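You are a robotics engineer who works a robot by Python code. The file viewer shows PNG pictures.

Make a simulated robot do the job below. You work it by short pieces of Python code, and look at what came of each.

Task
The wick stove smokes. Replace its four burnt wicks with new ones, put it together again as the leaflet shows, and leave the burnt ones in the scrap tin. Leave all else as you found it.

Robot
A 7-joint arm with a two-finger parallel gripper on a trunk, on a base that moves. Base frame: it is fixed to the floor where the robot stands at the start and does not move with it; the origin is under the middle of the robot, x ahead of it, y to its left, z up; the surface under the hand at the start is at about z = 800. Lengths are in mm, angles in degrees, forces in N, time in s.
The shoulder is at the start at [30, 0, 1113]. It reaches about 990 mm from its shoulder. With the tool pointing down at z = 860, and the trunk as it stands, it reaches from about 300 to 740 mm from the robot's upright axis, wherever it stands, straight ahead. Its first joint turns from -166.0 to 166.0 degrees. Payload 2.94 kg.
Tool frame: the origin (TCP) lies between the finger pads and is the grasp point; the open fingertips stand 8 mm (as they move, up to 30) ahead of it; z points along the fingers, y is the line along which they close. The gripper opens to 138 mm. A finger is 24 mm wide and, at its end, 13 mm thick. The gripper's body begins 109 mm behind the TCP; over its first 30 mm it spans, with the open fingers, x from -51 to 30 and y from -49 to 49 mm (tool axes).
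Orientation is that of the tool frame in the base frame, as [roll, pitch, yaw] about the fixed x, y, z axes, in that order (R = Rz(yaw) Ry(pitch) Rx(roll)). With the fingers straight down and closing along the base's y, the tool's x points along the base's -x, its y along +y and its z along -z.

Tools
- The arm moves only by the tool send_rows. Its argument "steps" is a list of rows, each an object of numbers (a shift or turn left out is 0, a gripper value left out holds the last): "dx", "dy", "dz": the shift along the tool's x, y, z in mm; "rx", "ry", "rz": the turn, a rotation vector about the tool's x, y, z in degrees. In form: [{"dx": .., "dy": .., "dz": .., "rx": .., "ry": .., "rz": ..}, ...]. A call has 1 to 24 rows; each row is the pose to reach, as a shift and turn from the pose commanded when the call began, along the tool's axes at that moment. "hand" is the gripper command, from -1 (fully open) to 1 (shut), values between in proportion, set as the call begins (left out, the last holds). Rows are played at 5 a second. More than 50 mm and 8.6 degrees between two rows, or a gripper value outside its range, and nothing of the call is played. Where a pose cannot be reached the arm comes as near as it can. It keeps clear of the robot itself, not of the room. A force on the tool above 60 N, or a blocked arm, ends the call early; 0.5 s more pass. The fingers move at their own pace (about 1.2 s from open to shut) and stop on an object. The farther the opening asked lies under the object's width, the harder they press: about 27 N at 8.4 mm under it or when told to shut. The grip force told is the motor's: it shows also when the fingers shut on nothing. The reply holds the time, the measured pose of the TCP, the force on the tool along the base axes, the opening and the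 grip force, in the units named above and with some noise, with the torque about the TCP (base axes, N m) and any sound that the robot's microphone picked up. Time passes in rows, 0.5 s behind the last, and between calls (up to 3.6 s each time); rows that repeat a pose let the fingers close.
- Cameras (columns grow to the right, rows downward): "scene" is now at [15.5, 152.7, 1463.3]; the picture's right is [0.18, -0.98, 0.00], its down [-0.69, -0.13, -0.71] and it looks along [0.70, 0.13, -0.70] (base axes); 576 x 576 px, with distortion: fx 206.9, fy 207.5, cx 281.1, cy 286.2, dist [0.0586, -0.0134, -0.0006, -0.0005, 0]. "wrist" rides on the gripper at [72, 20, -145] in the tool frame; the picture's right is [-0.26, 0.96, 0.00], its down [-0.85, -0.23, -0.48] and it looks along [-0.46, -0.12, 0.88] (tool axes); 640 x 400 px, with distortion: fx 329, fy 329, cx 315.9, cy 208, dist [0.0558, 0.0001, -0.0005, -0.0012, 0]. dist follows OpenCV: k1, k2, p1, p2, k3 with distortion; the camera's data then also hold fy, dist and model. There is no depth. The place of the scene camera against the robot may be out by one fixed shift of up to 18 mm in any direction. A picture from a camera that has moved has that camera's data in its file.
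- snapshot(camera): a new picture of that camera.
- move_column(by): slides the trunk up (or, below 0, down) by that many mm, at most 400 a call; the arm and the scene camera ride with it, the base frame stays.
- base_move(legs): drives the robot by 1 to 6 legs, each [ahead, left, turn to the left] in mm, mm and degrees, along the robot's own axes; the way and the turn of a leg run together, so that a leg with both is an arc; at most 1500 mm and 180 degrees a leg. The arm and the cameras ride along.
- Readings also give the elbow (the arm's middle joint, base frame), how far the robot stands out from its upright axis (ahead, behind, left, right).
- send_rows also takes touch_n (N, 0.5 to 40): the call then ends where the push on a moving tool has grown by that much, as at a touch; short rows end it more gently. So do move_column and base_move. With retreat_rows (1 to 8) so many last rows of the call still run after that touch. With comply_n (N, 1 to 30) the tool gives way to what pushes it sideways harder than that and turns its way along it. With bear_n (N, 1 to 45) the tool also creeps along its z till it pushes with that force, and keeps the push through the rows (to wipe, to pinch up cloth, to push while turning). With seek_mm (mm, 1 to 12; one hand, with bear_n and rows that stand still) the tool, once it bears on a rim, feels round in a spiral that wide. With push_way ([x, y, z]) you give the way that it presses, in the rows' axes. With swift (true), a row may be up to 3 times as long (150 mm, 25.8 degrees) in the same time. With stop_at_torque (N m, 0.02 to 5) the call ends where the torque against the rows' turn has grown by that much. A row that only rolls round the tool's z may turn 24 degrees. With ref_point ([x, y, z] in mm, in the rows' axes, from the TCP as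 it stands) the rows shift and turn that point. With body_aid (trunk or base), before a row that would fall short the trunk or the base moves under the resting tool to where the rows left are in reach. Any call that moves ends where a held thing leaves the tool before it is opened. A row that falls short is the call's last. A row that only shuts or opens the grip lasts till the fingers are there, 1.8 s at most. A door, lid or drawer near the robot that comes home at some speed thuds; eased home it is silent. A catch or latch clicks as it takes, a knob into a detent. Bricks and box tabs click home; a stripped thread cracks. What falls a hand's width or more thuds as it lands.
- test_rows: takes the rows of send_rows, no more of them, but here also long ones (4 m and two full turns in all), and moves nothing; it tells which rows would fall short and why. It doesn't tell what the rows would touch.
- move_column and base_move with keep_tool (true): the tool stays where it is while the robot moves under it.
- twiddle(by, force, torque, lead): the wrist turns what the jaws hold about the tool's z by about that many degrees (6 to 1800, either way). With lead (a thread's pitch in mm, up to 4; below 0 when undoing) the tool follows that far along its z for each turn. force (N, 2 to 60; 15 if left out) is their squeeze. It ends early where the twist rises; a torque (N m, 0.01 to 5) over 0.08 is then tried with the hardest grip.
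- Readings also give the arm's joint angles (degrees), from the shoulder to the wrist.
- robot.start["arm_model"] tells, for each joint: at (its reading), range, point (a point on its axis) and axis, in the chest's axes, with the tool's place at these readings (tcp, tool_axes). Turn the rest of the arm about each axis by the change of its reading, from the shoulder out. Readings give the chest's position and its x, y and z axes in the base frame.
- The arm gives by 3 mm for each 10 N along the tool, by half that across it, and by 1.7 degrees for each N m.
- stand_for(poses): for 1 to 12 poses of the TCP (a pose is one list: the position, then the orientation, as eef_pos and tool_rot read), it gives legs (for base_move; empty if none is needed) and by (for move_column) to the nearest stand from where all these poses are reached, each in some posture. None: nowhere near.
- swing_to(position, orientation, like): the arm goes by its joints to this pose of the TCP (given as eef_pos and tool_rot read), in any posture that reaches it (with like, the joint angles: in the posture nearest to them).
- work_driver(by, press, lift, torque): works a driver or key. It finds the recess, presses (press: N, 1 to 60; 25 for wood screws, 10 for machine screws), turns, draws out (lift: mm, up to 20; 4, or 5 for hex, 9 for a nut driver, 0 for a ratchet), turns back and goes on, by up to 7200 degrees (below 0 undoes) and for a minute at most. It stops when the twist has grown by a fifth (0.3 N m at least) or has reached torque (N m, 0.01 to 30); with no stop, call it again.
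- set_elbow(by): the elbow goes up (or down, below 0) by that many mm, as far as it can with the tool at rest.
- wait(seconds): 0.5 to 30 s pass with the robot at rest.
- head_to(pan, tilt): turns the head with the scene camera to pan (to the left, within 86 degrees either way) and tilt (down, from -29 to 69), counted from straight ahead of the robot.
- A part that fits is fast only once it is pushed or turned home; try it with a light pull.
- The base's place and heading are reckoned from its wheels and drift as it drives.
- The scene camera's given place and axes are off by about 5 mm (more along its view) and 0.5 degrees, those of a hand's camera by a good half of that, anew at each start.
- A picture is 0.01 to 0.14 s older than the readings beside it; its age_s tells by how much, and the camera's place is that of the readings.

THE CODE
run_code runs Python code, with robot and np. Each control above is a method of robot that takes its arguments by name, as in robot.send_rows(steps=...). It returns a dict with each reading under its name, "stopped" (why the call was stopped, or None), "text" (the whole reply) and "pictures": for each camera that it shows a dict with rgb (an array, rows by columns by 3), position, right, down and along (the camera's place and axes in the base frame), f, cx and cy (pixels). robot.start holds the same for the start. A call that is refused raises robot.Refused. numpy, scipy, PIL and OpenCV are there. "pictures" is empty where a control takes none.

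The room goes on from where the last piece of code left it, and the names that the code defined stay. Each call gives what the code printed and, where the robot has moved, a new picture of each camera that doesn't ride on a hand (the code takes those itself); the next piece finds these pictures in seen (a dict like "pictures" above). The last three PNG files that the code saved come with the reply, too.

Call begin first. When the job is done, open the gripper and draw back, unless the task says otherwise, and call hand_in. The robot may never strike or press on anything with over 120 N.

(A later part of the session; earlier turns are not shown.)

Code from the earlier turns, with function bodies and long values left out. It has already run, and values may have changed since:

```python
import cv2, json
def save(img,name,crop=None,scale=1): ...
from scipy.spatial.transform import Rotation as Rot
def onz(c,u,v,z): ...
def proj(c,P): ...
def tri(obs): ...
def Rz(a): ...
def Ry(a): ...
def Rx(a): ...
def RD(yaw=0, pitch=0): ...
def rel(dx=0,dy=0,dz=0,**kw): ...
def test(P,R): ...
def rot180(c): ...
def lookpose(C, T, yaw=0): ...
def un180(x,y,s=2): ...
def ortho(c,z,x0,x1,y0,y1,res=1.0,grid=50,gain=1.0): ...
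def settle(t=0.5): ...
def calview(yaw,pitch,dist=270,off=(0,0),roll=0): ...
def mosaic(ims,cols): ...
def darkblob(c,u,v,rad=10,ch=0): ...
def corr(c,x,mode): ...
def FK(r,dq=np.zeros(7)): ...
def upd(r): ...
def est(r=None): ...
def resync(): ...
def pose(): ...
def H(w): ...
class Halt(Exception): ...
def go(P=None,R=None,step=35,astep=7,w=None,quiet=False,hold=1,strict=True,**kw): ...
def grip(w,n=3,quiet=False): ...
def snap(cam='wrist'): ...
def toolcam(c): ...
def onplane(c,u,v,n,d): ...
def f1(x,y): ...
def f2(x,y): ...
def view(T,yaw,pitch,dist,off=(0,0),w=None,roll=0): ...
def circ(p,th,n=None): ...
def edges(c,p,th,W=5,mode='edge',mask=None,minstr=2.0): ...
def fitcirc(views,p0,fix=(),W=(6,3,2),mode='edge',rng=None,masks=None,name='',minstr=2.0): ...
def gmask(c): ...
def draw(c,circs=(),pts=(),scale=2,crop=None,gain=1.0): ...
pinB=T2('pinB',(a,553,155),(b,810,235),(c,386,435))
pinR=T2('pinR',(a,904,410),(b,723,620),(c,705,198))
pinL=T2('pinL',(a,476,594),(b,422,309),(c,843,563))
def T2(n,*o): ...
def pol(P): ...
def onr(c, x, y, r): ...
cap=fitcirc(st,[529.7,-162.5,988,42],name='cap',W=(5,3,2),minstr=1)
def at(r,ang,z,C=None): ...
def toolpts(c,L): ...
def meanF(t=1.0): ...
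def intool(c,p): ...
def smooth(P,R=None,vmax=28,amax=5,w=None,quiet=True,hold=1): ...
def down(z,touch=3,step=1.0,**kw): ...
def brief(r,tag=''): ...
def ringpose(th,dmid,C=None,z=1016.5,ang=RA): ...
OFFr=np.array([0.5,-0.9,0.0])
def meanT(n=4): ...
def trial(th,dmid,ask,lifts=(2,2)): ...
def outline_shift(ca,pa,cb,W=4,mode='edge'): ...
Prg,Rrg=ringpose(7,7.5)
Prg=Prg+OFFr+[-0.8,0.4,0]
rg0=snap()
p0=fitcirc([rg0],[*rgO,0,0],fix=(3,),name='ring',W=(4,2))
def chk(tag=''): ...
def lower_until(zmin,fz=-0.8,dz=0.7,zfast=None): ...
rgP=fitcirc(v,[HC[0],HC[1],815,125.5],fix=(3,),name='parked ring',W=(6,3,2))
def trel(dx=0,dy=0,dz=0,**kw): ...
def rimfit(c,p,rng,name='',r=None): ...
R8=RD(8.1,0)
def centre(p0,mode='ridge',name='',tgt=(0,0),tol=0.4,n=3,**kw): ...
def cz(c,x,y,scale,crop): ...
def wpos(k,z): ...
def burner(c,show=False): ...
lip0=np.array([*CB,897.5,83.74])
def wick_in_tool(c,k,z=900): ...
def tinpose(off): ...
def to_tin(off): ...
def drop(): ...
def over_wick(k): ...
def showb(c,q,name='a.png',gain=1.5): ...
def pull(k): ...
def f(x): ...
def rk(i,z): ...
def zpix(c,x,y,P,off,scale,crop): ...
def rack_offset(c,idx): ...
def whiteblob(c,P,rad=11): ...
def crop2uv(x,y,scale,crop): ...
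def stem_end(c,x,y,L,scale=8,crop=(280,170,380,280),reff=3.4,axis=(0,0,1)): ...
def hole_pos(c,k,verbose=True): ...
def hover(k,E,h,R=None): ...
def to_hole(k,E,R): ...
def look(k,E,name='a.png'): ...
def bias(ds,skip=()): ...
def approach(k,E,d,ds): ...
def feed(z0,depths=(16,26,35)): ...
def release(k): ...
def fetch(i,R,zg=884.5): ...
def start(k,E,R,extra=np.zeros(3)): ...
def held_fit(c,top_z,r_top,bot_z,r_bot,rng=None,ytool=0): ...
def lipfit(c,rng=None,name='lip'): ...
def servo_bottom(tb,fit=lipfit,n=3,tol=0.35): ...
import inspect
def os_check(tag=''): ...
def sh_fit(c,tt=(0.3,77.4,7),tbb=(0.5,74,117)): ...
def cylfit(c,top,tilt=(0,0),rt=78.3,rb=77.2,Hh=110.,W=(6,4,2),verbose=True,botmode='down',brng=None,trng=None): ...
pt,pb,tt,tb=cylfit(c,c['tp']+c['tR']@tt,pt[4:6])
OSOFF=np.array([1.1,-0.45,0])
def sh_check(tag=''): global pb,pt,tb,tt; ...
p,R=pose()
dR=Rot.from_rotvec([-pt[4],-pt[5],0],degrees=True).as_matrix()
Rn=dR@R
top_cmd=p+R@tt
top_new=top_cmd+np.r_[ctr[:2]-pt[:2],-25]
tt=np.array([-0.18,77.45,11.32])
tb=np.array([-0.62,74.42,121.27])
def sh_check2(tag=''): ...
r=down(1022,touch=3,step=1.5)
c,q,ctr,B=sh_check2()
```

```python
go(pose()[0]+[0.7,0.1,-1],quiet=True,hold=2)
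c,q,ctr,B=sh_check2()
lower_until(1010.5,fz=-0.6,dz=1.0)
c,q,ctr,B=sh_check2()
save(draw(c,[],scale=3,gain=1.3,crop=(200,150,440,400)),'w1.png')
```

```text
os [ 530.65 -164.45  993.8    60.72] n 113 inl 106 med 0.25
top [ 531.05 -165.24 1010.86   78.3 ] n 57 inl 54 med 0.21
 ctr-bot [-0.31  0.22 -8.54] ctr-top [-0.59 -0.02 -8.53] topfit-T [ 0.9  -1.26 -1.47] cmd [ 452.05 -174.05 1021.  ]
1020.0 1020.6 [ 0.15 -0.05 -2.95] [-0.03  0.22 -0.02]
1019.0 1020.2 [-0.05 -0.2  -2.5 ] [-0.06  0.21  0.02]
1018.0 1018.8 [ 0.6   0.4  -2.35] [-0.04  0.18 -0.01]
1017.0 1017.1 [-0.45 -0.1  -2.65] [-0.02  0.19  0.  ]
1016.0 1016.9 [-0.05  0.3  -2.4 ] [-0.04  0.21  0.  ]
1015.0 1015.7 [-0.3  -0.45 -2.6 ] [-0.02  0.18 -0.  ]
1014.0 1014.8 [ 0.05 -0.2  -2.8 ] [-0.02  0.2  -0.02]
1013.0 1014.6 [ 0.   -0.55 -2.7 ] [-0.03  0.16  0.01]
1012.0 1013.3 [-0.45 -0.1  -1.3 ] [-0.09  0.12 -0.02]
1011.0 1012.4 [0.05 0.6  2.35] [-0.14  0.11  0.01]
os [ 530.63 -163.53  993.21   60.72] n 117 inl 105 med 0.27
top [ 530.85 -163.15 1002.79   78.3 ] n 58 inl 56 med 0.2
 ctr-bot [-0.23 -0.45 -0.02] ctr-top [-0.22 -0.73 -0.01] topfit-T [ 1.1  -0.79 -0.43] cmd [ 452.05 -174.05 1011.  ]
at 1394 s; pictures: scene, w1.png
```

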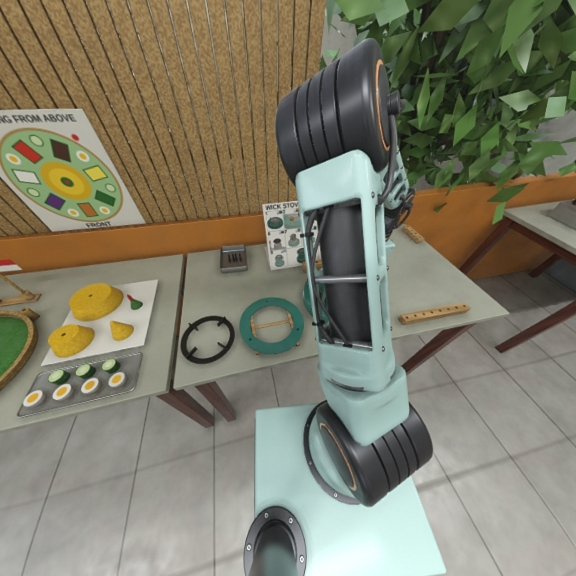

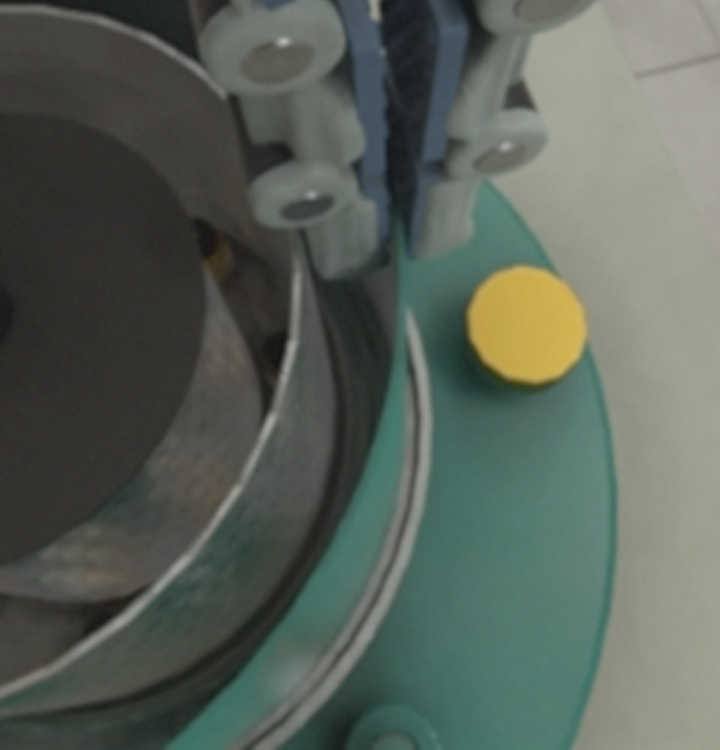

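```python
rel(dz=0.8,step=1,quiet=True,hold=1)
grip(6.3,4); print(meanT(2))
p,R=pose()
for z in (1016,1022,1032):
    smooth([p[0],p[1],z],vmax=2.5,quiet=False)
smooth([p[0],p[1],1100],vmax=15,w=30,quiet=False)
smooth([529.5,-162.7,1100],R8,vmax=20,amax=7,w=100,quiet=False)
c=snap(); a=fitcirc([c],[530,-163,1003,78.3],fix=(3,),name='sh',mode='up',W=(4,3,2)); q=fitcirc([c],[530.5,-162.7,993.5,60.72],fix=(3,),name='os',mode='ridge',W=(4,3,2)); qc=fitcirc([c],cap,fix=(3,),name='cap',mode='up',W=(4,3,2),minstr=1)
ql=fitcirc([c],[*lip0[:2],qc[2]-86.5,83.74],fix=(2,3),name='lip',W=(4,2),mode='ridge',rng=[(125,250)])
fitcirc([c],[*a,0,0],fix=(3,),name='sh tilt',mode='up',W=(3,2))
save(draw(c,[],scale=2,gain=1.3),'w1.png')
```

```text
grip est [ 452.1 -173.9 1013. ] err [0.1 0.1 1.2] aerr [-0.1  0.1  0.3] F [0.6, 0.7, -0.1] T [0.01, 0.03, 0.01] g 5.5 0.0  mean force: [-0.21, -0.02, 0.19]
(array([-0.5,  0.4, -0.2]), array([-0.03, -0.  , -0.01]))
smooth est [ 452.3 -174.3 1017.3] err [ 0.2 -0.2  1.3] aerr [-0.1  0.1  0.2] F [0.7, 0.5, 0.2] T [0.02, 0.0, 0.0] g 5.5 0.0  
smooth est [ 451.8 -174.4 1022.6] err [-0.3 -0.4  0.6] aerr [-0.1  0.1  0.3] F [-0.9, 0.4, -0.5] T [0.01, 0.02, -0.05] g 5.5 0.0  
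smooth est [ 453.3 -173.6 1032.9] err [1.2 0.5 0.9] aerr [-0.1  0.1  0.3] F [-0.8, 0.0, 0.1] T [0.03, 0.01, 0.01] g 5.5 0.1  
smooth est [ 453.6 -174.4 1101.3] err [ 1.5 -0.3  1.3] aerr [-0.1  0.   0.2] F [0.4, -0.2, 0.7] T [0.02, -0.01, -0.01] g 29.6 0.1  
smooth est [ 530.5 -161.1 1100.9] err [1.  1.6 0.9] aerr [-0.  -0.1  0.1] F [0.6, 0.0, 0.2] T [0.01, -0.02, 0.0] g 99.6 0.1  
sh [ 531.85 -161.78 1002.29   78.3 ] n 112 inl 102 med 0.26
os [ 532.01 -162.09  994.     60.72] n 120 inl 120 med 0.24
cap [ 530.17 -161.91  984.55   41.95] n 98 inl 95 med 0.04
lip [ 530.28 -162.27  898.05   83.74] n 41 inl 37 med 0.27
sh tilt [ 531.89 -161.53 1002.3    78.3    -0.8     0.17] n 112 inl 106 med 0.23
at 1406 s; pictures: scene, w1.png
```

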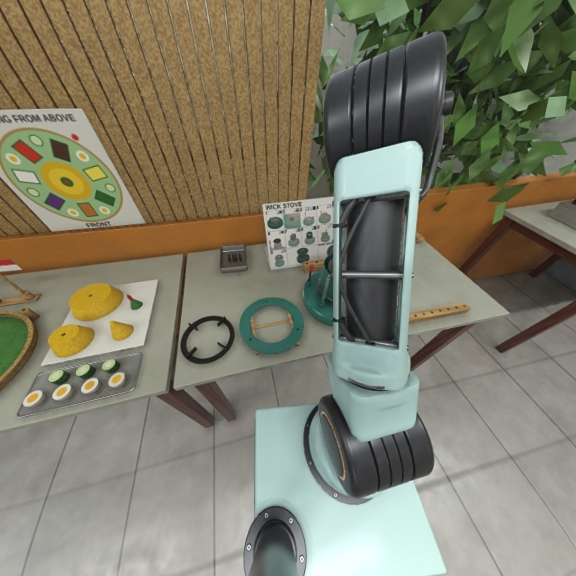

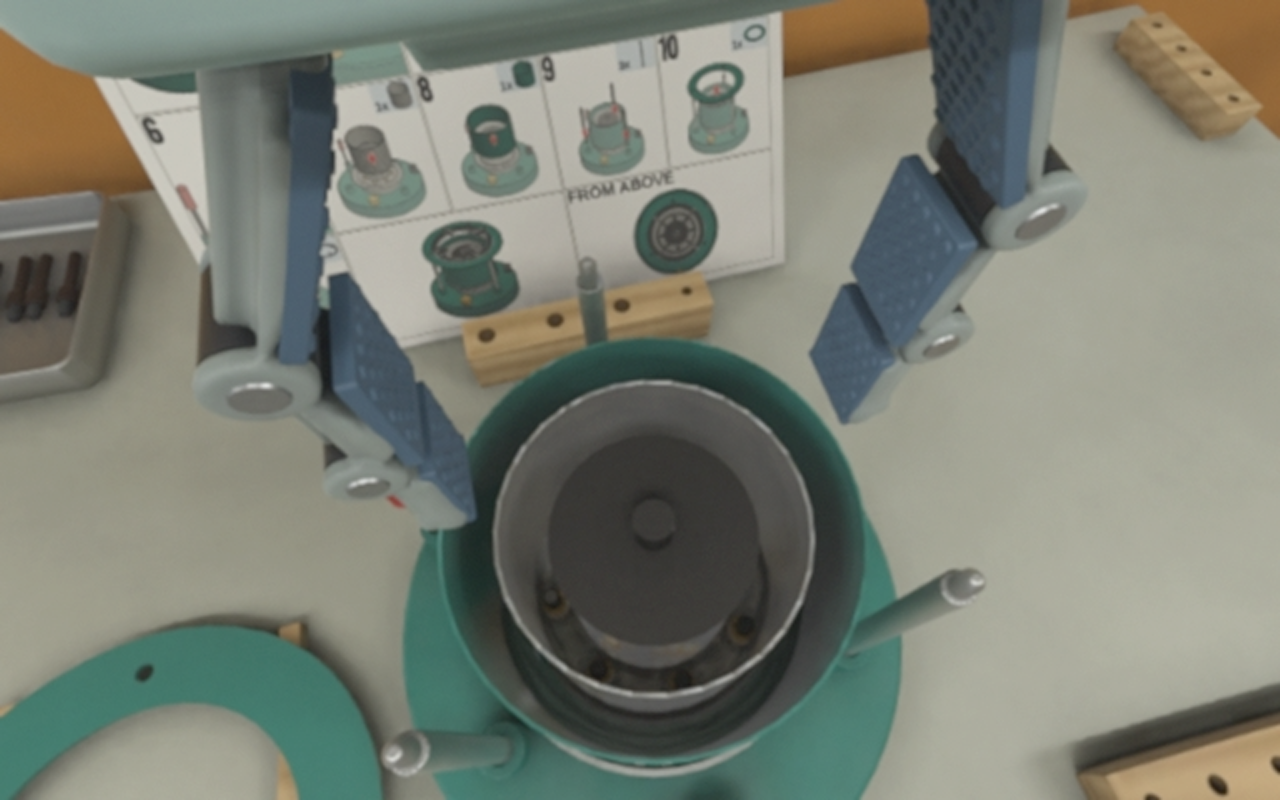

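```python
VS=[]
for P_,R_ in [((450,-170,1100),RD(8.1,0)),((515,-250,1100),RD(70,0)),((530,-162,1100),RD(8.1,0)),((545,-70,1100),RD(-81.8,0)),((540,-162,1100),RD(-81.8,0))]:
    smooth(P_,R_,vmax=25,amax=8,w=120,hold=3); VS.append(snap())
a=fitcirc(VS,[531,-162,1003,78.3,0,0],name='sh',mode='up',W=(4,3,2))
q=fitcirc(VS,[531,-162.5,993.5,60.72,0,0],name='os',mode='ridge',W=(4,3,2))
qc=fitcirc(VS,[*cap,0,0],name='cap',mode='up',W=(4,3,2),minstr=1)
ql=fitcirc([VS[0],VS[1],VS[3]],lip0,fix=(3,),name='lip',W=(3,2),mode='ridge',rng=[(120,250),(180,310),(30,160)])
save(mosaic([draw(v,[ql],scale=1,gain=1.3) for v in (VS[0],VS[1],VS[3],VS[4])],2),'w1.png')
```

```text
sh [ 530.5  -162.65 1004.5    77.57   -0.17    0.09] n 573 inl 414 med 0.5
os [ 531.65 -163.1   993.72   60.74   -0.01    0.22] n 600 inl 560 med 0.48
cap [ 529.02 -163.03  985.67   41.86    0.72   -0.82] n 417 inl 352 med 0.43
lip [ 529.6  -163.04  898.13   83.74] n 188 inl 179 med 0.31
at 1420 s; pictures: scene, w1.png
```

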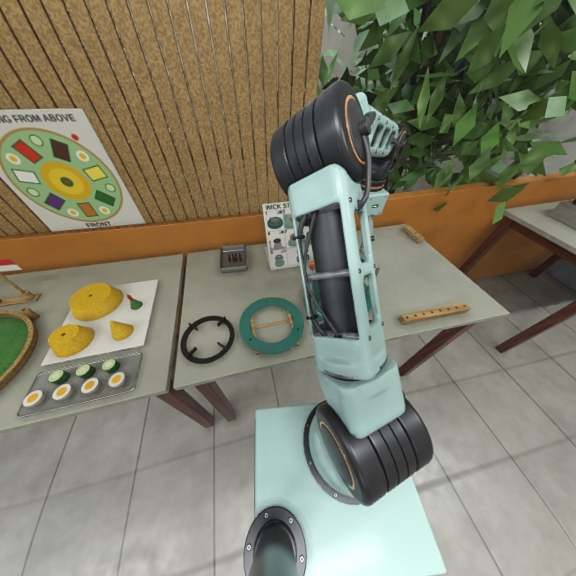

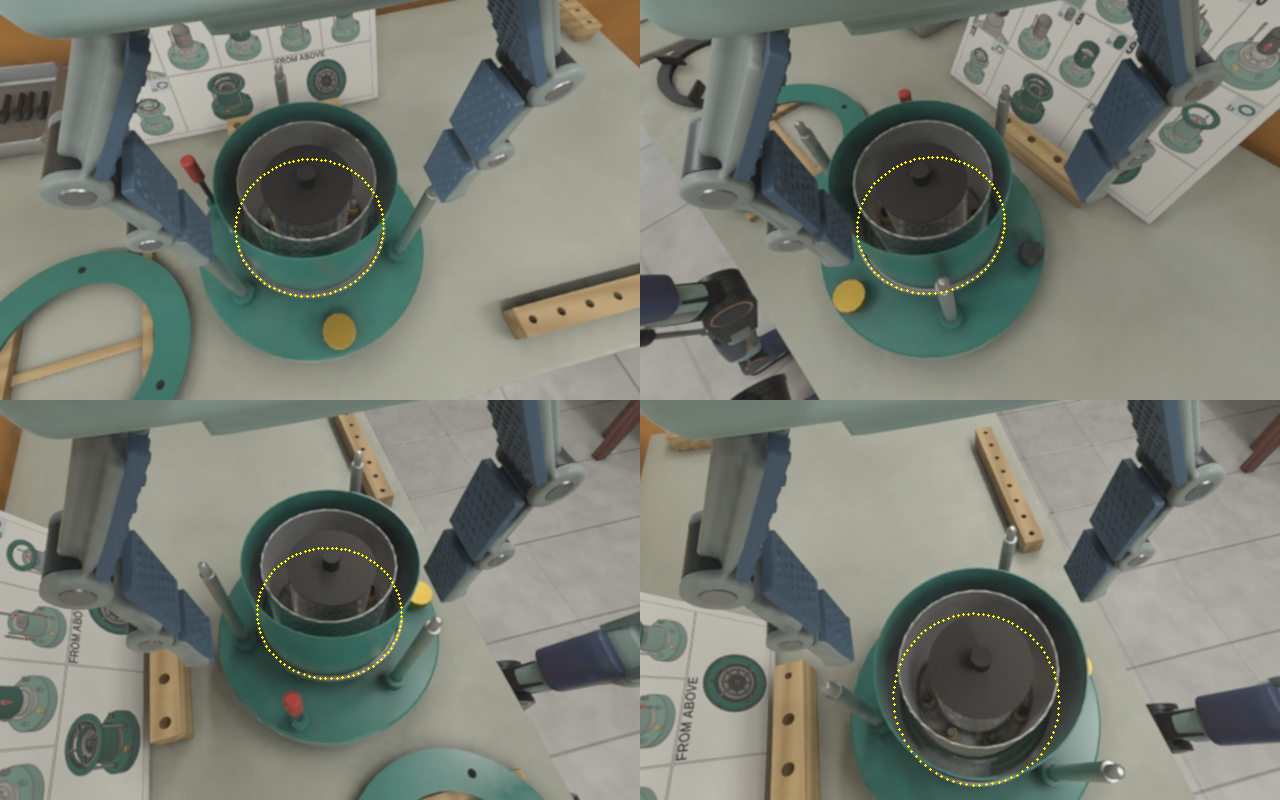

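```python
Rn=RD(-90,0)
smooth([490,-163,1070],Rn,vmax=15,amax=5,w=0,quiet=False); grip(0,4)
def three(c):
    q=fitcirc([c],[531,-163,993.7,60.72],fix=(3,),name='os',mode='ridge',W=(4,3,2))
    qc=fitcirc([c],cap,fix=(3,),name='cap',mode='up',W=(4,3,2),minstr=1)
    a=fitcirc([c],[530.5,-162.7,1003,78.3],fix=(3,),name='sh',mode='up',W=(4,3,2))
    print('os-cap',q[:3]-qc[:3],'os-sh',q[:3]-a[:3],'os-tcp',q[:3]-c['tp'],'cmd',pose()[0]); return q,qc,a
smooth([490,-163,1035],vmax=8,quiet=False)
c=snap(); q,qc,a=three(c)
save(draw(c,[q,qc],scale=2,gain=1.3),'w1.png')
```

```text
smooth est [ 491.3 -162.2 1071.7] err [1.3 0.8 1.7] aerr [-0.2 -0.2  0.2] F [0.9, 0.6, 0.2] T [-0.03, -0.01, 0.0] g 0.0 19.3  
grip est [ 491.8 -161.8 1071.8] err [1.8 1.2 1.8] aerr [-0.2 -0.2  0.2] F [-0.2, 0.4, 0.2] T [-0.01, 0.04, 0.03] g 0.0 19.3  mean force: [0.44, 0.14, 0.26]
smooth est [ 491.4 -161.9 1034.8] err [ 1.4  1.1 -0.2] aerr [-0.2 -0.2  0.2] F [-0.2, 0.2, -0.8] T [0.02, -0.02, 0.01] g 0.0 19.2  
os [ 531.37 -162.88  993.5    60.72] n 109 inl 107 med 0.24
cap [ 529.06 -162.76  984.63   41.95] n 81 inl 74 med 0.17
sh [ 530.74 -162.42 1003.23   78.3 ] n 71 inl 61 med 0.23
os-cap [ 2.31 -0.12  8.87] os-sh [ 0.64 -0.45 -9.73] os-tcp [ 40.23  -1.05 -41.56] cmd [ 490. -163. 1035.]
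at 1424 s; pictures: scene, w1.png
```

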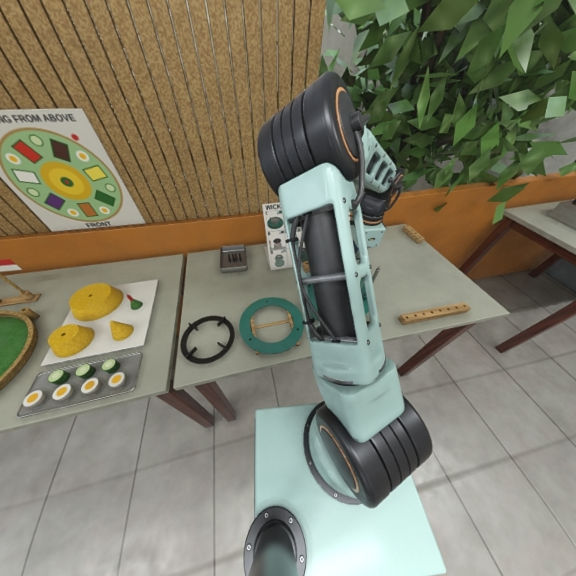

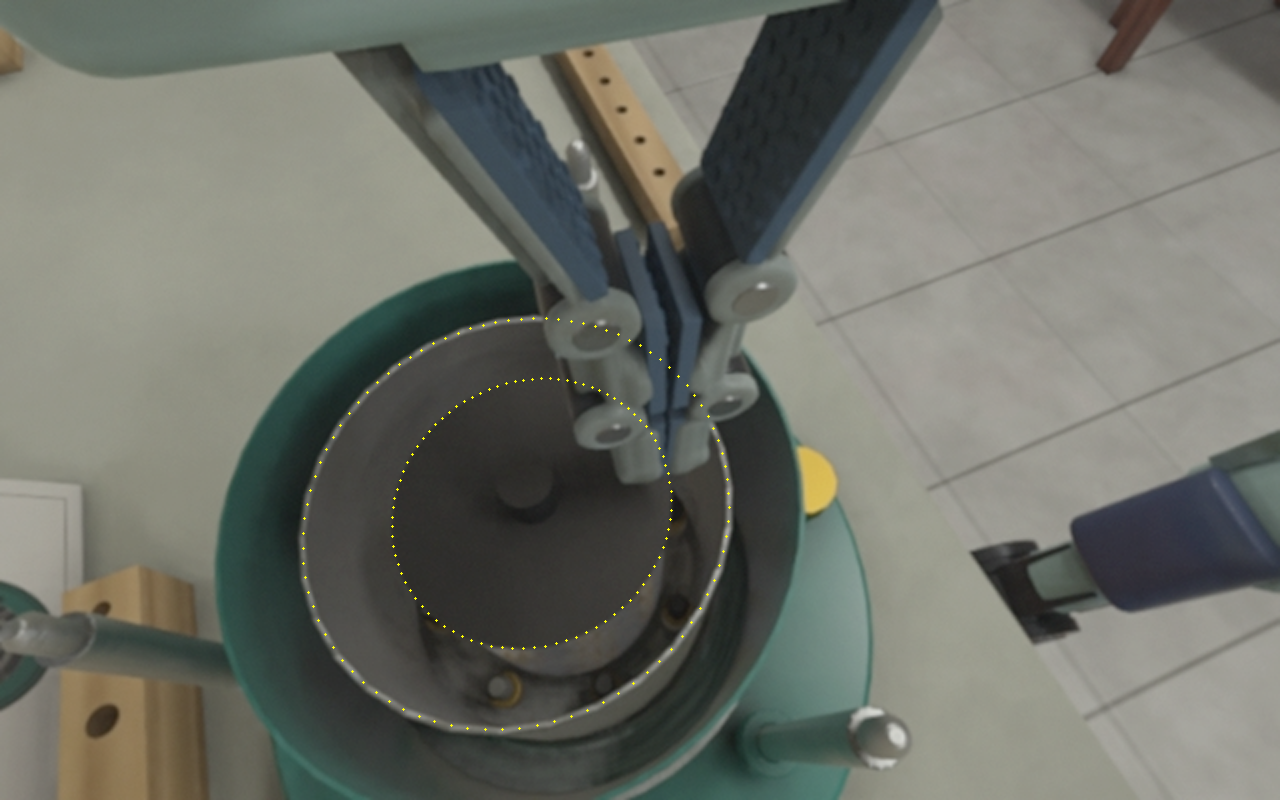

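```python
r=down(1015.2,touch=2.5,step=1.5); brief(r)
c=snap(); q,qc,a=three(c)
import io,contextlib
def quiet3():
    c=snap()
    with contextlib.redirect_stdout(io.StringIO()): q,qc,a=three(c)
    return c,q,qc,a
rel(dx=-2.5,dy=-0.6,step=1,quiet=True,hold=2)
for i in range(12):
    rel(dx=-0.6,step=1,quiet=True,hold=2); F,T=meanT(1)
    c,q,qc,a=quiet3(); d=q[:3]-qc[:3]
    print(np.round(pose()[0],1),'os-cap',d,'os-tcp',q[:3]-c['tp'],F)
    if d[0]<0.9 or abs(F[0])>3: break
save(draw(c,[q,qc],scale=2,gain=1.3),'w1.png')
```

```text
est [ 492.3 -163.6 1015.2] err [ 2.3 -0.6 -0. ] aerr [-0.2 -0.2  0.2] F [-0.1, 0.1, 0.2] T [0.01, 0.01, 0.0] g 0.0 19.8  
os [ 532.46 -163.09  993.51   60.72] n 105 inl 100 med 0.26
cap [ 530.01 -162.89  985.2    41.95] n 92 inl 84 med 0.24
sh [ 531.51 -163.25 1002.89   78.3 ] n 85 inl 65 med 0.35
os-cap [ 2.44 -0.2   8.31] os-sh [ 0.95  0.16 -9.38] os-tcp [ 40.31   0.64 -21.88] cmd [ 490.  -163.  1015.2]
[ 486.9 -163.6 1015.2] os-cap [ 2.4  -0.19  8.3 ] os-tcp [ 43.57   0.26 -21.99] [ 0.  -0.3  0.1]
[ 486.3 -163.6 1015.2] os-cap [ 2.37 -0.18  8.45] os-tcp [ 43.58   0.25 -23.  ] [-0.2 -0.3  0.8]
[ 485.7 -163.6 1015.2] os-cap [ 2.38 -0.2   8.33] os-tcp [ 43.61   0.25 -23.  ] [-0.4  0.8  0.3]
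[ 485.1 -163.6 1015.2] os-cap [ 2.31 -0.17  8.53] os-tcp [ 45.16   0.04 -22.8 ] [-0.7 -0.2  0.1]
[ 484.5 -163.6 1015.2] os-cap [ 2.4  -0.26  8.36] os-tcp [ 46.08  -0.01 -22.8 ] [0.2 0.1 1.2]
[ 483.9 -163.6 1015.2] os-cap [ 2.41 -0.23  8.37] os-tcp [ 46.1   -0.02 -22.79] [ 0.5 -0.8 -0.5]
[ 483.3 -163.6 1015.2] os-cap [ 1.44 -0.37  8.5 ] os-tcp [ 46.09  -0.33 -22.49] [ 0.7 -0.2  1.5]
[ 482.7 -163.6 1015.2] os-cap [ 0.3  -0.72  8.52] os-tcp [ 46.13  -0.73 -22.74] [-0.9 -0.5  0.7]
at 1438 s; pictures: scene, w1.png
```

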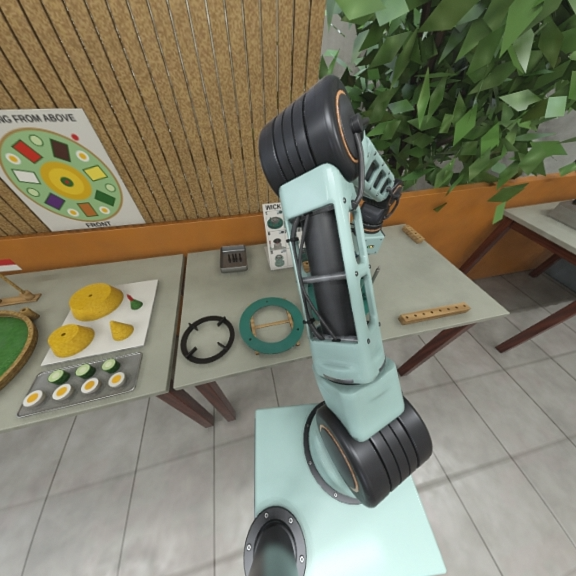

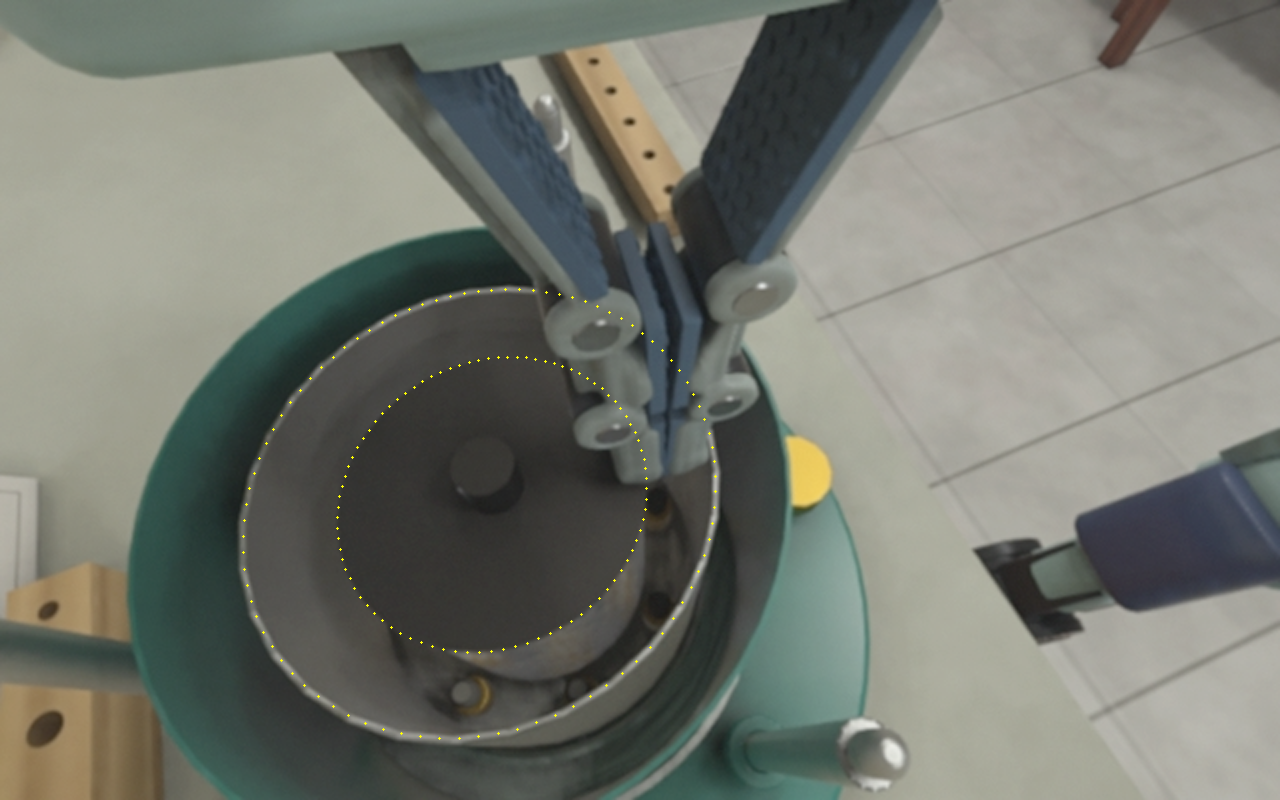

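```python
rel(dx=4,step=1.5,quiet=True,hold=2)
smooth([*pose()[0][:2],1045],vmax=5,quiet=False)
smooth([520,-163,1100],vmax=15,w=100,hold=3)
c=snap(); q,qc,a=three(c)
fitcirc([c],[*q,0,0],fix=(3,),name='os tilt',mode='ridge',W=(3,2))
save(draw(c,[],scale=2,gain=1.3),'w1.png')
print(Rrg,Prg,OFFr); print(ringpose(7,7.5,C=rgP[:2],z=rgP[2]-1.5))
```

```text
smooth est [ 488.1 -163.3 1045.1] err [1.4 0.3 0.1] aerr [-0.2 -0.2  0.2] F [0.4, -0.8, -0.1] T [-0.03, 0.0, 0.03] g 0.0 19.2  
os [ 529.66 -163.53  993.54   60.72] n 120 inl 120 med 0.2
cap [ 529.19 -162.99  984.34   41.95] n 59 inl 57 med 0.02
sh [ 530.05 -163.4  1001.42   78.3 ] n 105 inl 91 med 0.23
os-cap [ 0.47 -0.53  9.2 ] os-sh [-0.39 -0.12 -7.88] os-tcp [   8.58   -1.09 -106.81] cmd [ 520. -163. 1100.]
os tilt [ 529.72 -163.54  993.76   60.72    0.37    0.3 ] n 120 inl 119 med 0.13
[[-0.15  0.98 -0.12]
 [ 0.99  0.14 -0.02]
 [ 0.   -0.12 -0.99]] [ 428.4  -177.36 1036.75] [ 0.5 -0.9  0. ]
(array([329.09, 103.54, 834.07]), array([[-0.15,  0.98, -0.12],
       [ 0.99,  0.14, -0.02],
       [ 0.  , -0.12, -0.99]]))
at 1443 s; pictures: scene, w1.png
```

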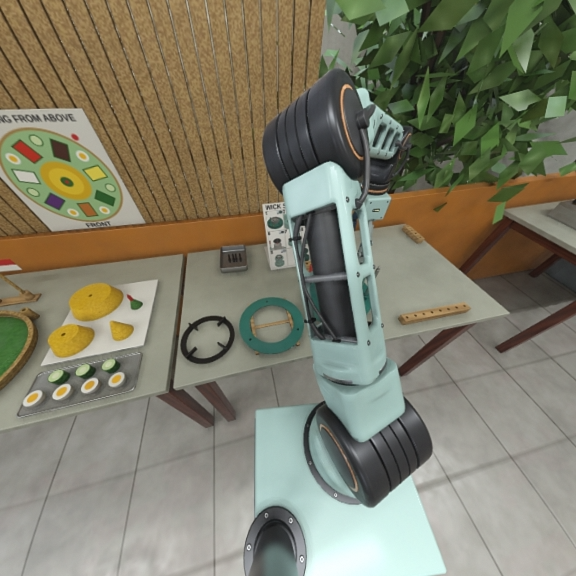

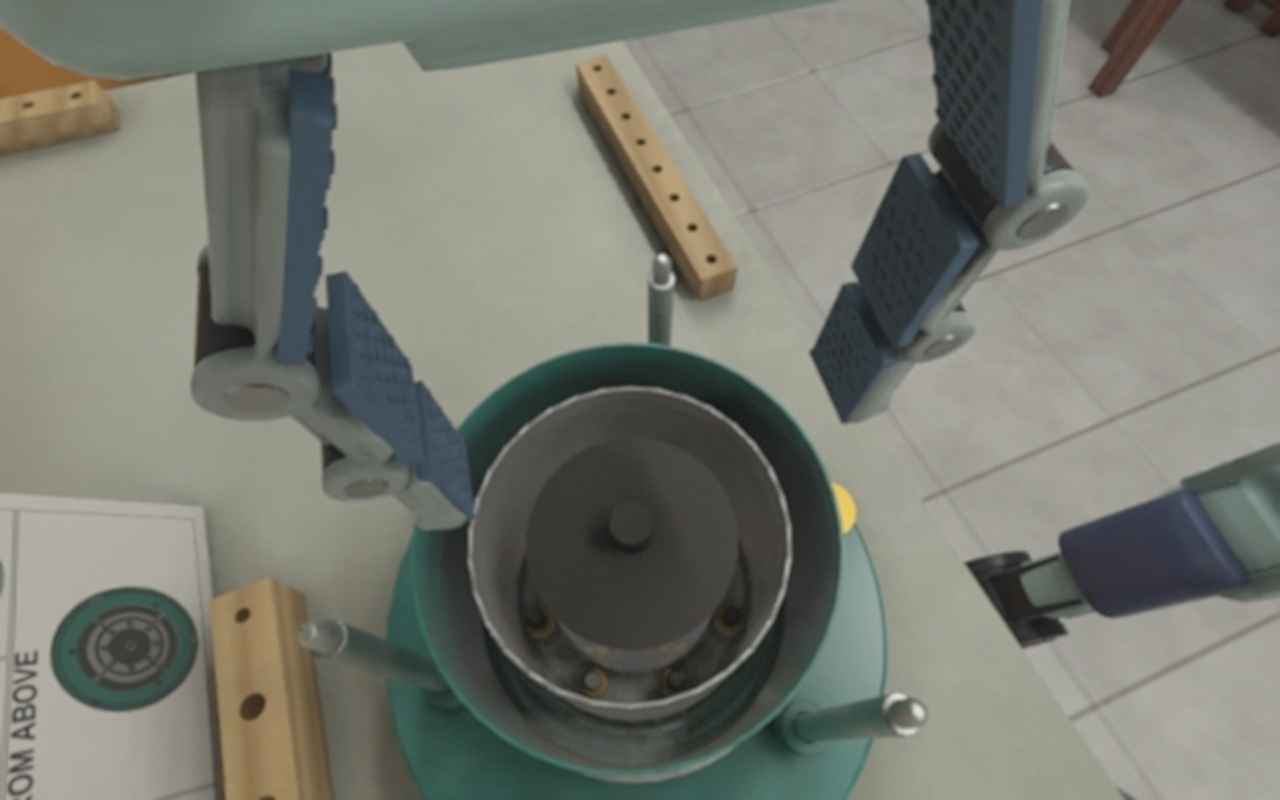

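```python
VS.append(c)
print(pinB,pinL,pinR)
def crops(views,pts,half=14,sc=6,gain=1.2):
    ims=[]
    for P in pts:
        for v in views:
            u=proj(v,P)[0]
            M=np.array([[sc,0,-(u[0]-half)*sc],[0,sc,-(u[1]-half)*sc]],np.float32)
            im=cv2.warpAffine((255*(np.asarray(v['rgb'],float)/255)**(1/gain)).astype(np.uint8),M,(2*half*sc,2*half*sc),flags=cv2.INTER_CUBIC)
            cv2.drawMarker(im,(half*sc,half*sc),(255,0,0),cv2.MARKER_CROSS,9,1)
            ims.append(np.ascontiguousarray(im[::-1,::-1]))
    return mosaic(ims,len(views))
save(crops(VS,[at(106,a_,1028,(529.7,-162.8)) for a_ in (8.1,128.1,248.1)]),'w2.png')
VR=[]
smooth([470,60,1100],RD(-81.65,0),vmax=25,amax=8,w=138)
for P_,R_ in [((430,100,1010),RD(-81.65,0)),((440,70,960),RD(-81.65,0)),((400,120,1000),RD(-40,0)),((400,118,1000),RD(8.1,0))]:
    smooth(P_,R_,vmax=25,amax=8,hold=3); VR.append(snap())
qr=fitcirc(VR,[*rgP,0,0],fix=(3,),name='ring',mode='up',W=(5,3,2))
save(mosaic([draw(v,[qr],scale=1,gain=1.2) for v in VR],2),'w1.png')
```

```text
[ 635.09 -147.47 1024.71] [ 464.41  -79.05 1025.44] [ 489.68 -260.03 1026.54]
ring [430.8  118.27 815.86 125.5   -0.08   0.47] n 289 inl 264 med 0.25
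at 1455 s; pictures: scene, w2.png, w1.png
```

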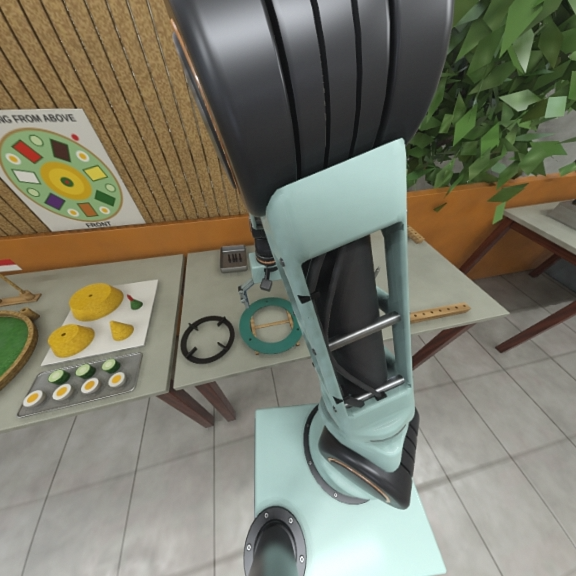

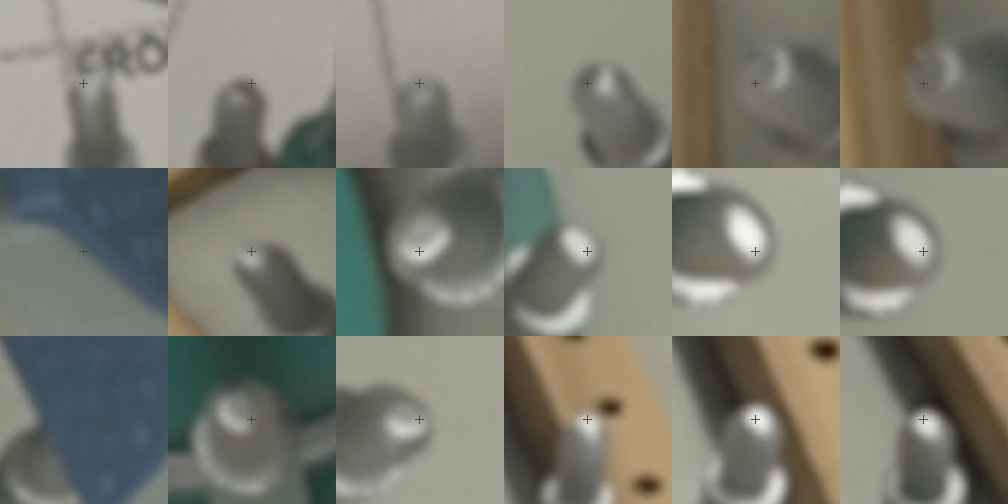

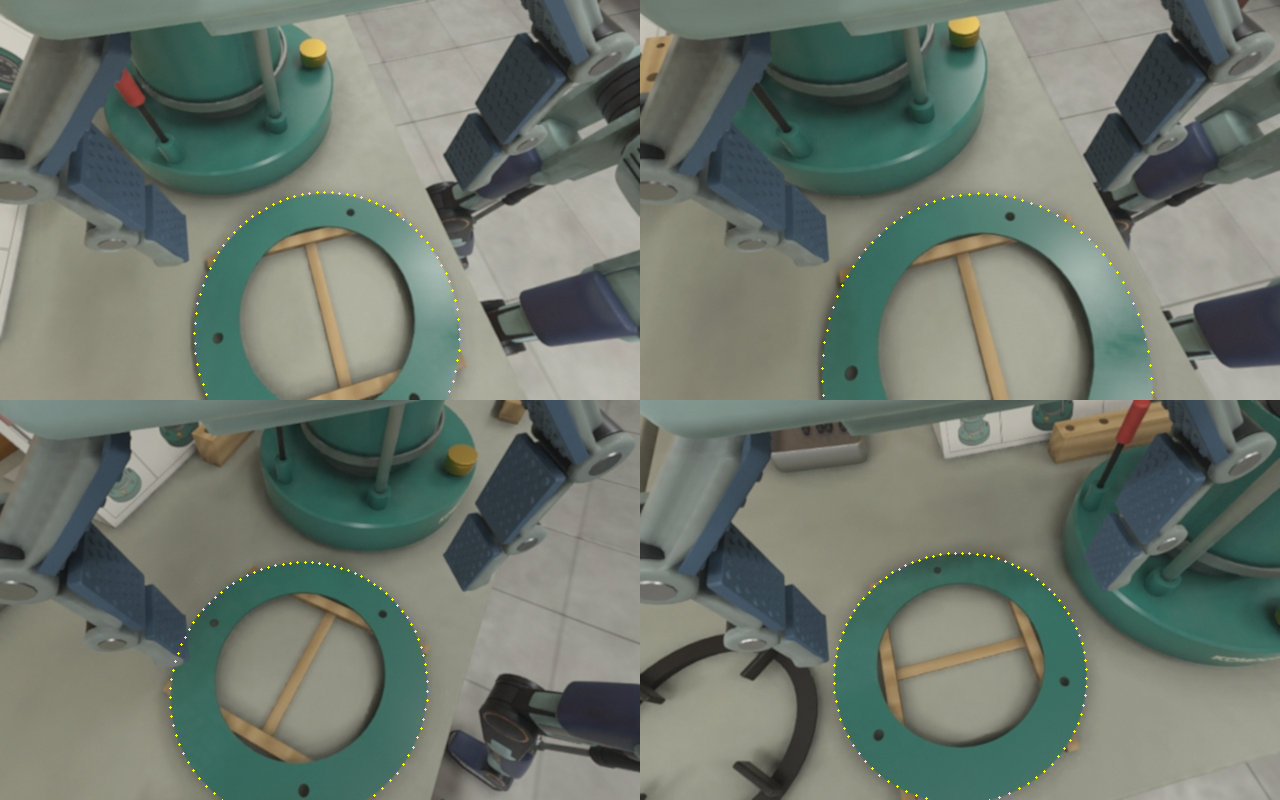

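```python
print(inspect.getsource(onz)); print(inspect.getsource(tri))
def blob(v,P,half=9):
    u=proj(v,P)[0]
    if not(half<u[0]<639-half and half<u[1]<399-half): return None
    g=np.asarray(v['rgb'],float)[:,:,1]
    for it in range(3):
        x0,y0=int(round(u[0])),int(round(u[1])); sub=g[y0-half:y0+half+1,x0-half:x0+half+1]
        if sub.shape!=(2*half+1,2*half+1): return None
        bg=np.median(sub); wgt=np.clip((bg-sub)/(bg-sub.min())-0.3,0,0.4)
        yy,xx=np.mgrid[y0-half:y0+half+1,x0-half:x0+half+1]; u=np.array([(wgt*xx).sum(),(wgt*yy).sum()])/wgt.sum()
    return u
for v in VR:
    with contextlib.redirect_stdout(io.StringIO()): q=fitcirc([v],[*qr[:2],815.6,125.5],fix=(3,),mode='up',W=(4,2))
    out=[]
    for a_ in (8.1,128.1,248.1):
        u=blob(v,at(106,a_,q[2],q[:2]))
        if u is None: continue
        P=np.ravel(onz(v,u,q[2])); d=P[:2]-q[:2]; out.append((round(np.hypot(*d),2),round(np.degrees(np.arctan2(d[1],d[0]))%360,2)))
    print(np.round(q,2),out)
```

```text
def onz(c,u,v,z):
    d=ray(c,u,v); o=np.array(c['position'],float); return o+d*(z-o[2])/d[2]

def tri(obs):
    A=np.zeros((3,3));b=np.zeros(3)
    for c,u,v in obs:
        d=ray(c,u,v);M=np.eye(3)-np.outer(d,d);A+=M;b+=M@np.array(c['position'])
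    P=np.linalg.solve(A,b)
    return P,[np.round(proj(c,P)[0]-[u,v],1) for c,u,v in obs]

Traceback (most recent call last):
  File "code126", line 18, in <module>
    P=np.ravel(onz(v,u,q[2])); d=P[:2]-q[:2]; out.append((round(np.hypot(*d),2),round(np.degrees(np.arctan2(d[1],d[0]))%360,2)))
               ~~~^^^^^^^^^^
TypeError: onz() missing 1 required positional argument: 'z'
at 1455 s; pictures: none, as the robot has not moved
```

```python
for v in VR:
    with contextlib.redirect_stdout(io.StringIO()): q=fitcirc([v],[*qr[:2],815.6,125.5],fix=(3,),mode='up',W=(4,2))
    out=[]
    for a_ in (8.1,128.1,248.1):
        u=blob(v,at(106,a_,q[2],q[:2]))
        if u is None: continue
        P=np.ravel(onz(v,*u,q[2])); d=P[:2]-q[:2]; out.append((round(float(np.hypot(*d)),2),round(float(np.degrees(np.arctan2(d[1],d[0]))%360),2)))
    print(np.round(q,2),out)
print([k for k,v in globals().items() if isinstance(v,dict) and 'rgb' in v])
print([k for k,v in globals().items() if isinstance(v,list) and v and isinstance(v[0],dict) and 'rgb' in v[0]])
```

```text
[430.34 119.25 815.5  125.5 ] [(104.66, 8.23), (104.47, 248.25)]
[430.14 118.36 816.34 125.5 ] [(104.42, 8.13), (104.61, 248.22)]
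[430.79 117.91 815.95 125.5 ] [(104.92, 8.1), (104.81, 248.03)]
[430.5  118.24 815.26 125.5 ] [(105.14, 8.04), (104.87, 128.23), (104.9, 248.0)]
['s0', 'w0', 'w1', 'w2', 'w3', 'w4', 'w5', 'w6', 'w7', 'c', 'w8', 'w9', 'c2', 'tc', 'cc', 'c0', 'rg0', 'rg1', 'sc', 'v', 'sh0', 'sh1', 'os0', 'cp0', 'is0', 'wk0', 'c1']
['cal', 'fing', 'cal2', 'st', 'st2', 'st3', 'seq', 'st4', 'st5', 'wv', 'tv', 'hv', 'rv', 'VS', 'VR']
at 1455 s; pictures: none, as the robot has not moved
```

```python
smooth([430,90,1100],RD(8.1,0),vmax=25)
VP=[]
for P_,R_ in [((540,-162,1095),RD(8.1,0)),((545,-190,1095),RD(-35,0)),((530,-175,1095),RD(-81.8,0))]:
    smooth(P_,R_,vmax=25,amax=8,hold=3); VP.append(snap())
def crops2(views,ctrs,half=16,sc=8,gain=1.2,angs=(8.13,128.13,248.13),rr=105):
    ims=[]
    for a_ in angs:
        for v,ct in zip(views,ctrs):
            P=at(rr,a_,ct[2]+25,ct[:2]); u=proj(v,P)[0]
            M=np.array([[sc,0,-(u[0]-half)*sc],[0,sc,-(u[1]-half)*sc]],np.float32)
            im=cv2.warpAffine((255*(np.asarray(v['rgb'],float)/255)**(1/gain)).astype(np.uint8),M,(2*half*sc,2*half*sc),flags=cv2.INTER_CUBIC)
            for r_,z_,col in ((6,21.4,(255,255,0)),(4,27,(255,0,0)),(1.5,33,(0,0,255))):
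                for w_ in proj(v,circ(np.r_[P[:2],ct[2]+z_,r_],np.radians(np.arange(0,360,15.)))):
                    cv2.circle(im,tuple(np.round((w_-u+half)*sc).astype(int).tolist()),1,col,-1)
            ims.append(np.ascontiguousarray(im[::-1,::-1]))
    return mosaic(ims,len(views))
cts=[fitcirc([v],[529.7,-163.3,993.6,60.72],fix=(3,),name='os',mode='ridge',W=(4,3,2)) for v in VP]
save(crops2(VP,cts,half=20,sc=8),'w2.png')
```

```text
os [ 529.93 -162.43  994.02   60.72] n 120 inl 120 med 0.23
os [ 529.99 -162.4   994.16   60.72] n 104 inl 104 med 0.03
os [ 530.01 -162.85  994.07   60.72] n 120 inl 120 med 0.04
at 1466 s; pictures: scene, w2.png
```

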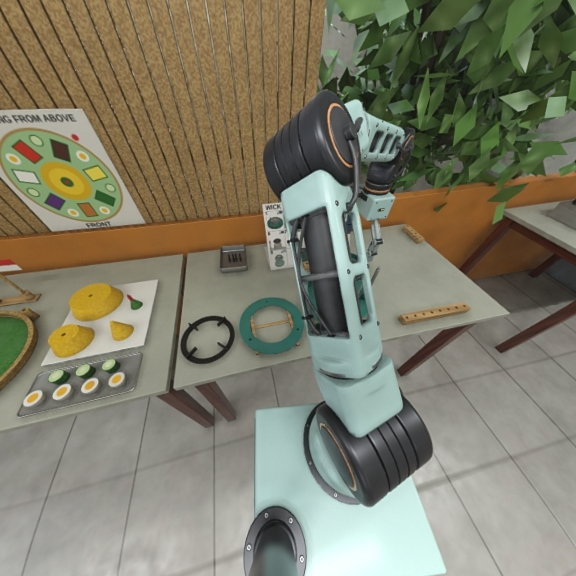

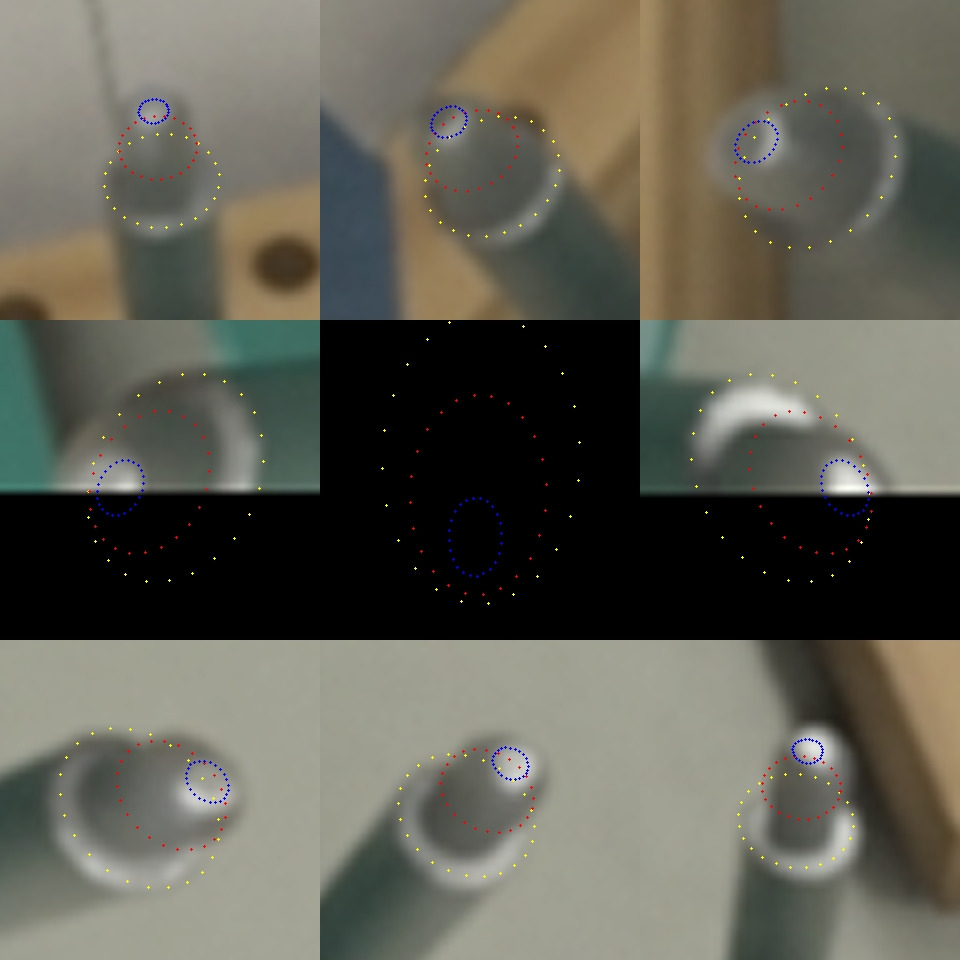

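```python
print(p0, intool(rg0,p0), rg0['g'], rg0['r']['time_s'])
Pr,Rr=ringpose(7,7.5,C=qr[:2],z=814.1); print(Pr)
test(Pr,Rr)
smooth([440,60,1100],Rr,vmax=25,amax=8,w=50)
smooth(Pr-Rr[:,2]*60,Rr,vmax=22,quiet=False,hold=3)
c=snap(); q=fitcirc([c],[*qr[:3],125.5],fix=(3,),name='ring',mode='up',W=(5,3,2)); print(c['tR'].T@(q[:3]-c['tp']))
print('nominal in tool', Rr.T@(np.r_[qr[:2],815.6]-Pr))
save(mosaic([draw(c,[q],scale=1,gain=1.2),draw(rg0,[p0],scale=1,gain=1.2)],1),'w1.png',scale=1.5)
```

```text
[ 528.93 -162.67 1019.99  125.51    0.53    0.23] (array([ -0.16, 102.93,   4.9 ]), array([-0.39, -6.8 ])) 36.4 324.0
[329.8  103.9  834.35]
every row is in reach
smooth est [337.9 104.1 892.8] err [ 0.9 -0.8 -1.1] aerr [-0.1 -0.2  0.1] F [-0.6, -0.9, 0.0] T [-0.01, 0.01, -0.04] g 50.8 0.1  mean force: [0.08, -0.16, -0.31]
ring [430.97 117.46 815.96 125.5 ] n 46 inl 45 med 0.02
[ -0.3  102.82  65.25]
nominal in tool [ -0.46 103.54   6.18]
at 1474 s; pictures: scene, w1.png
```

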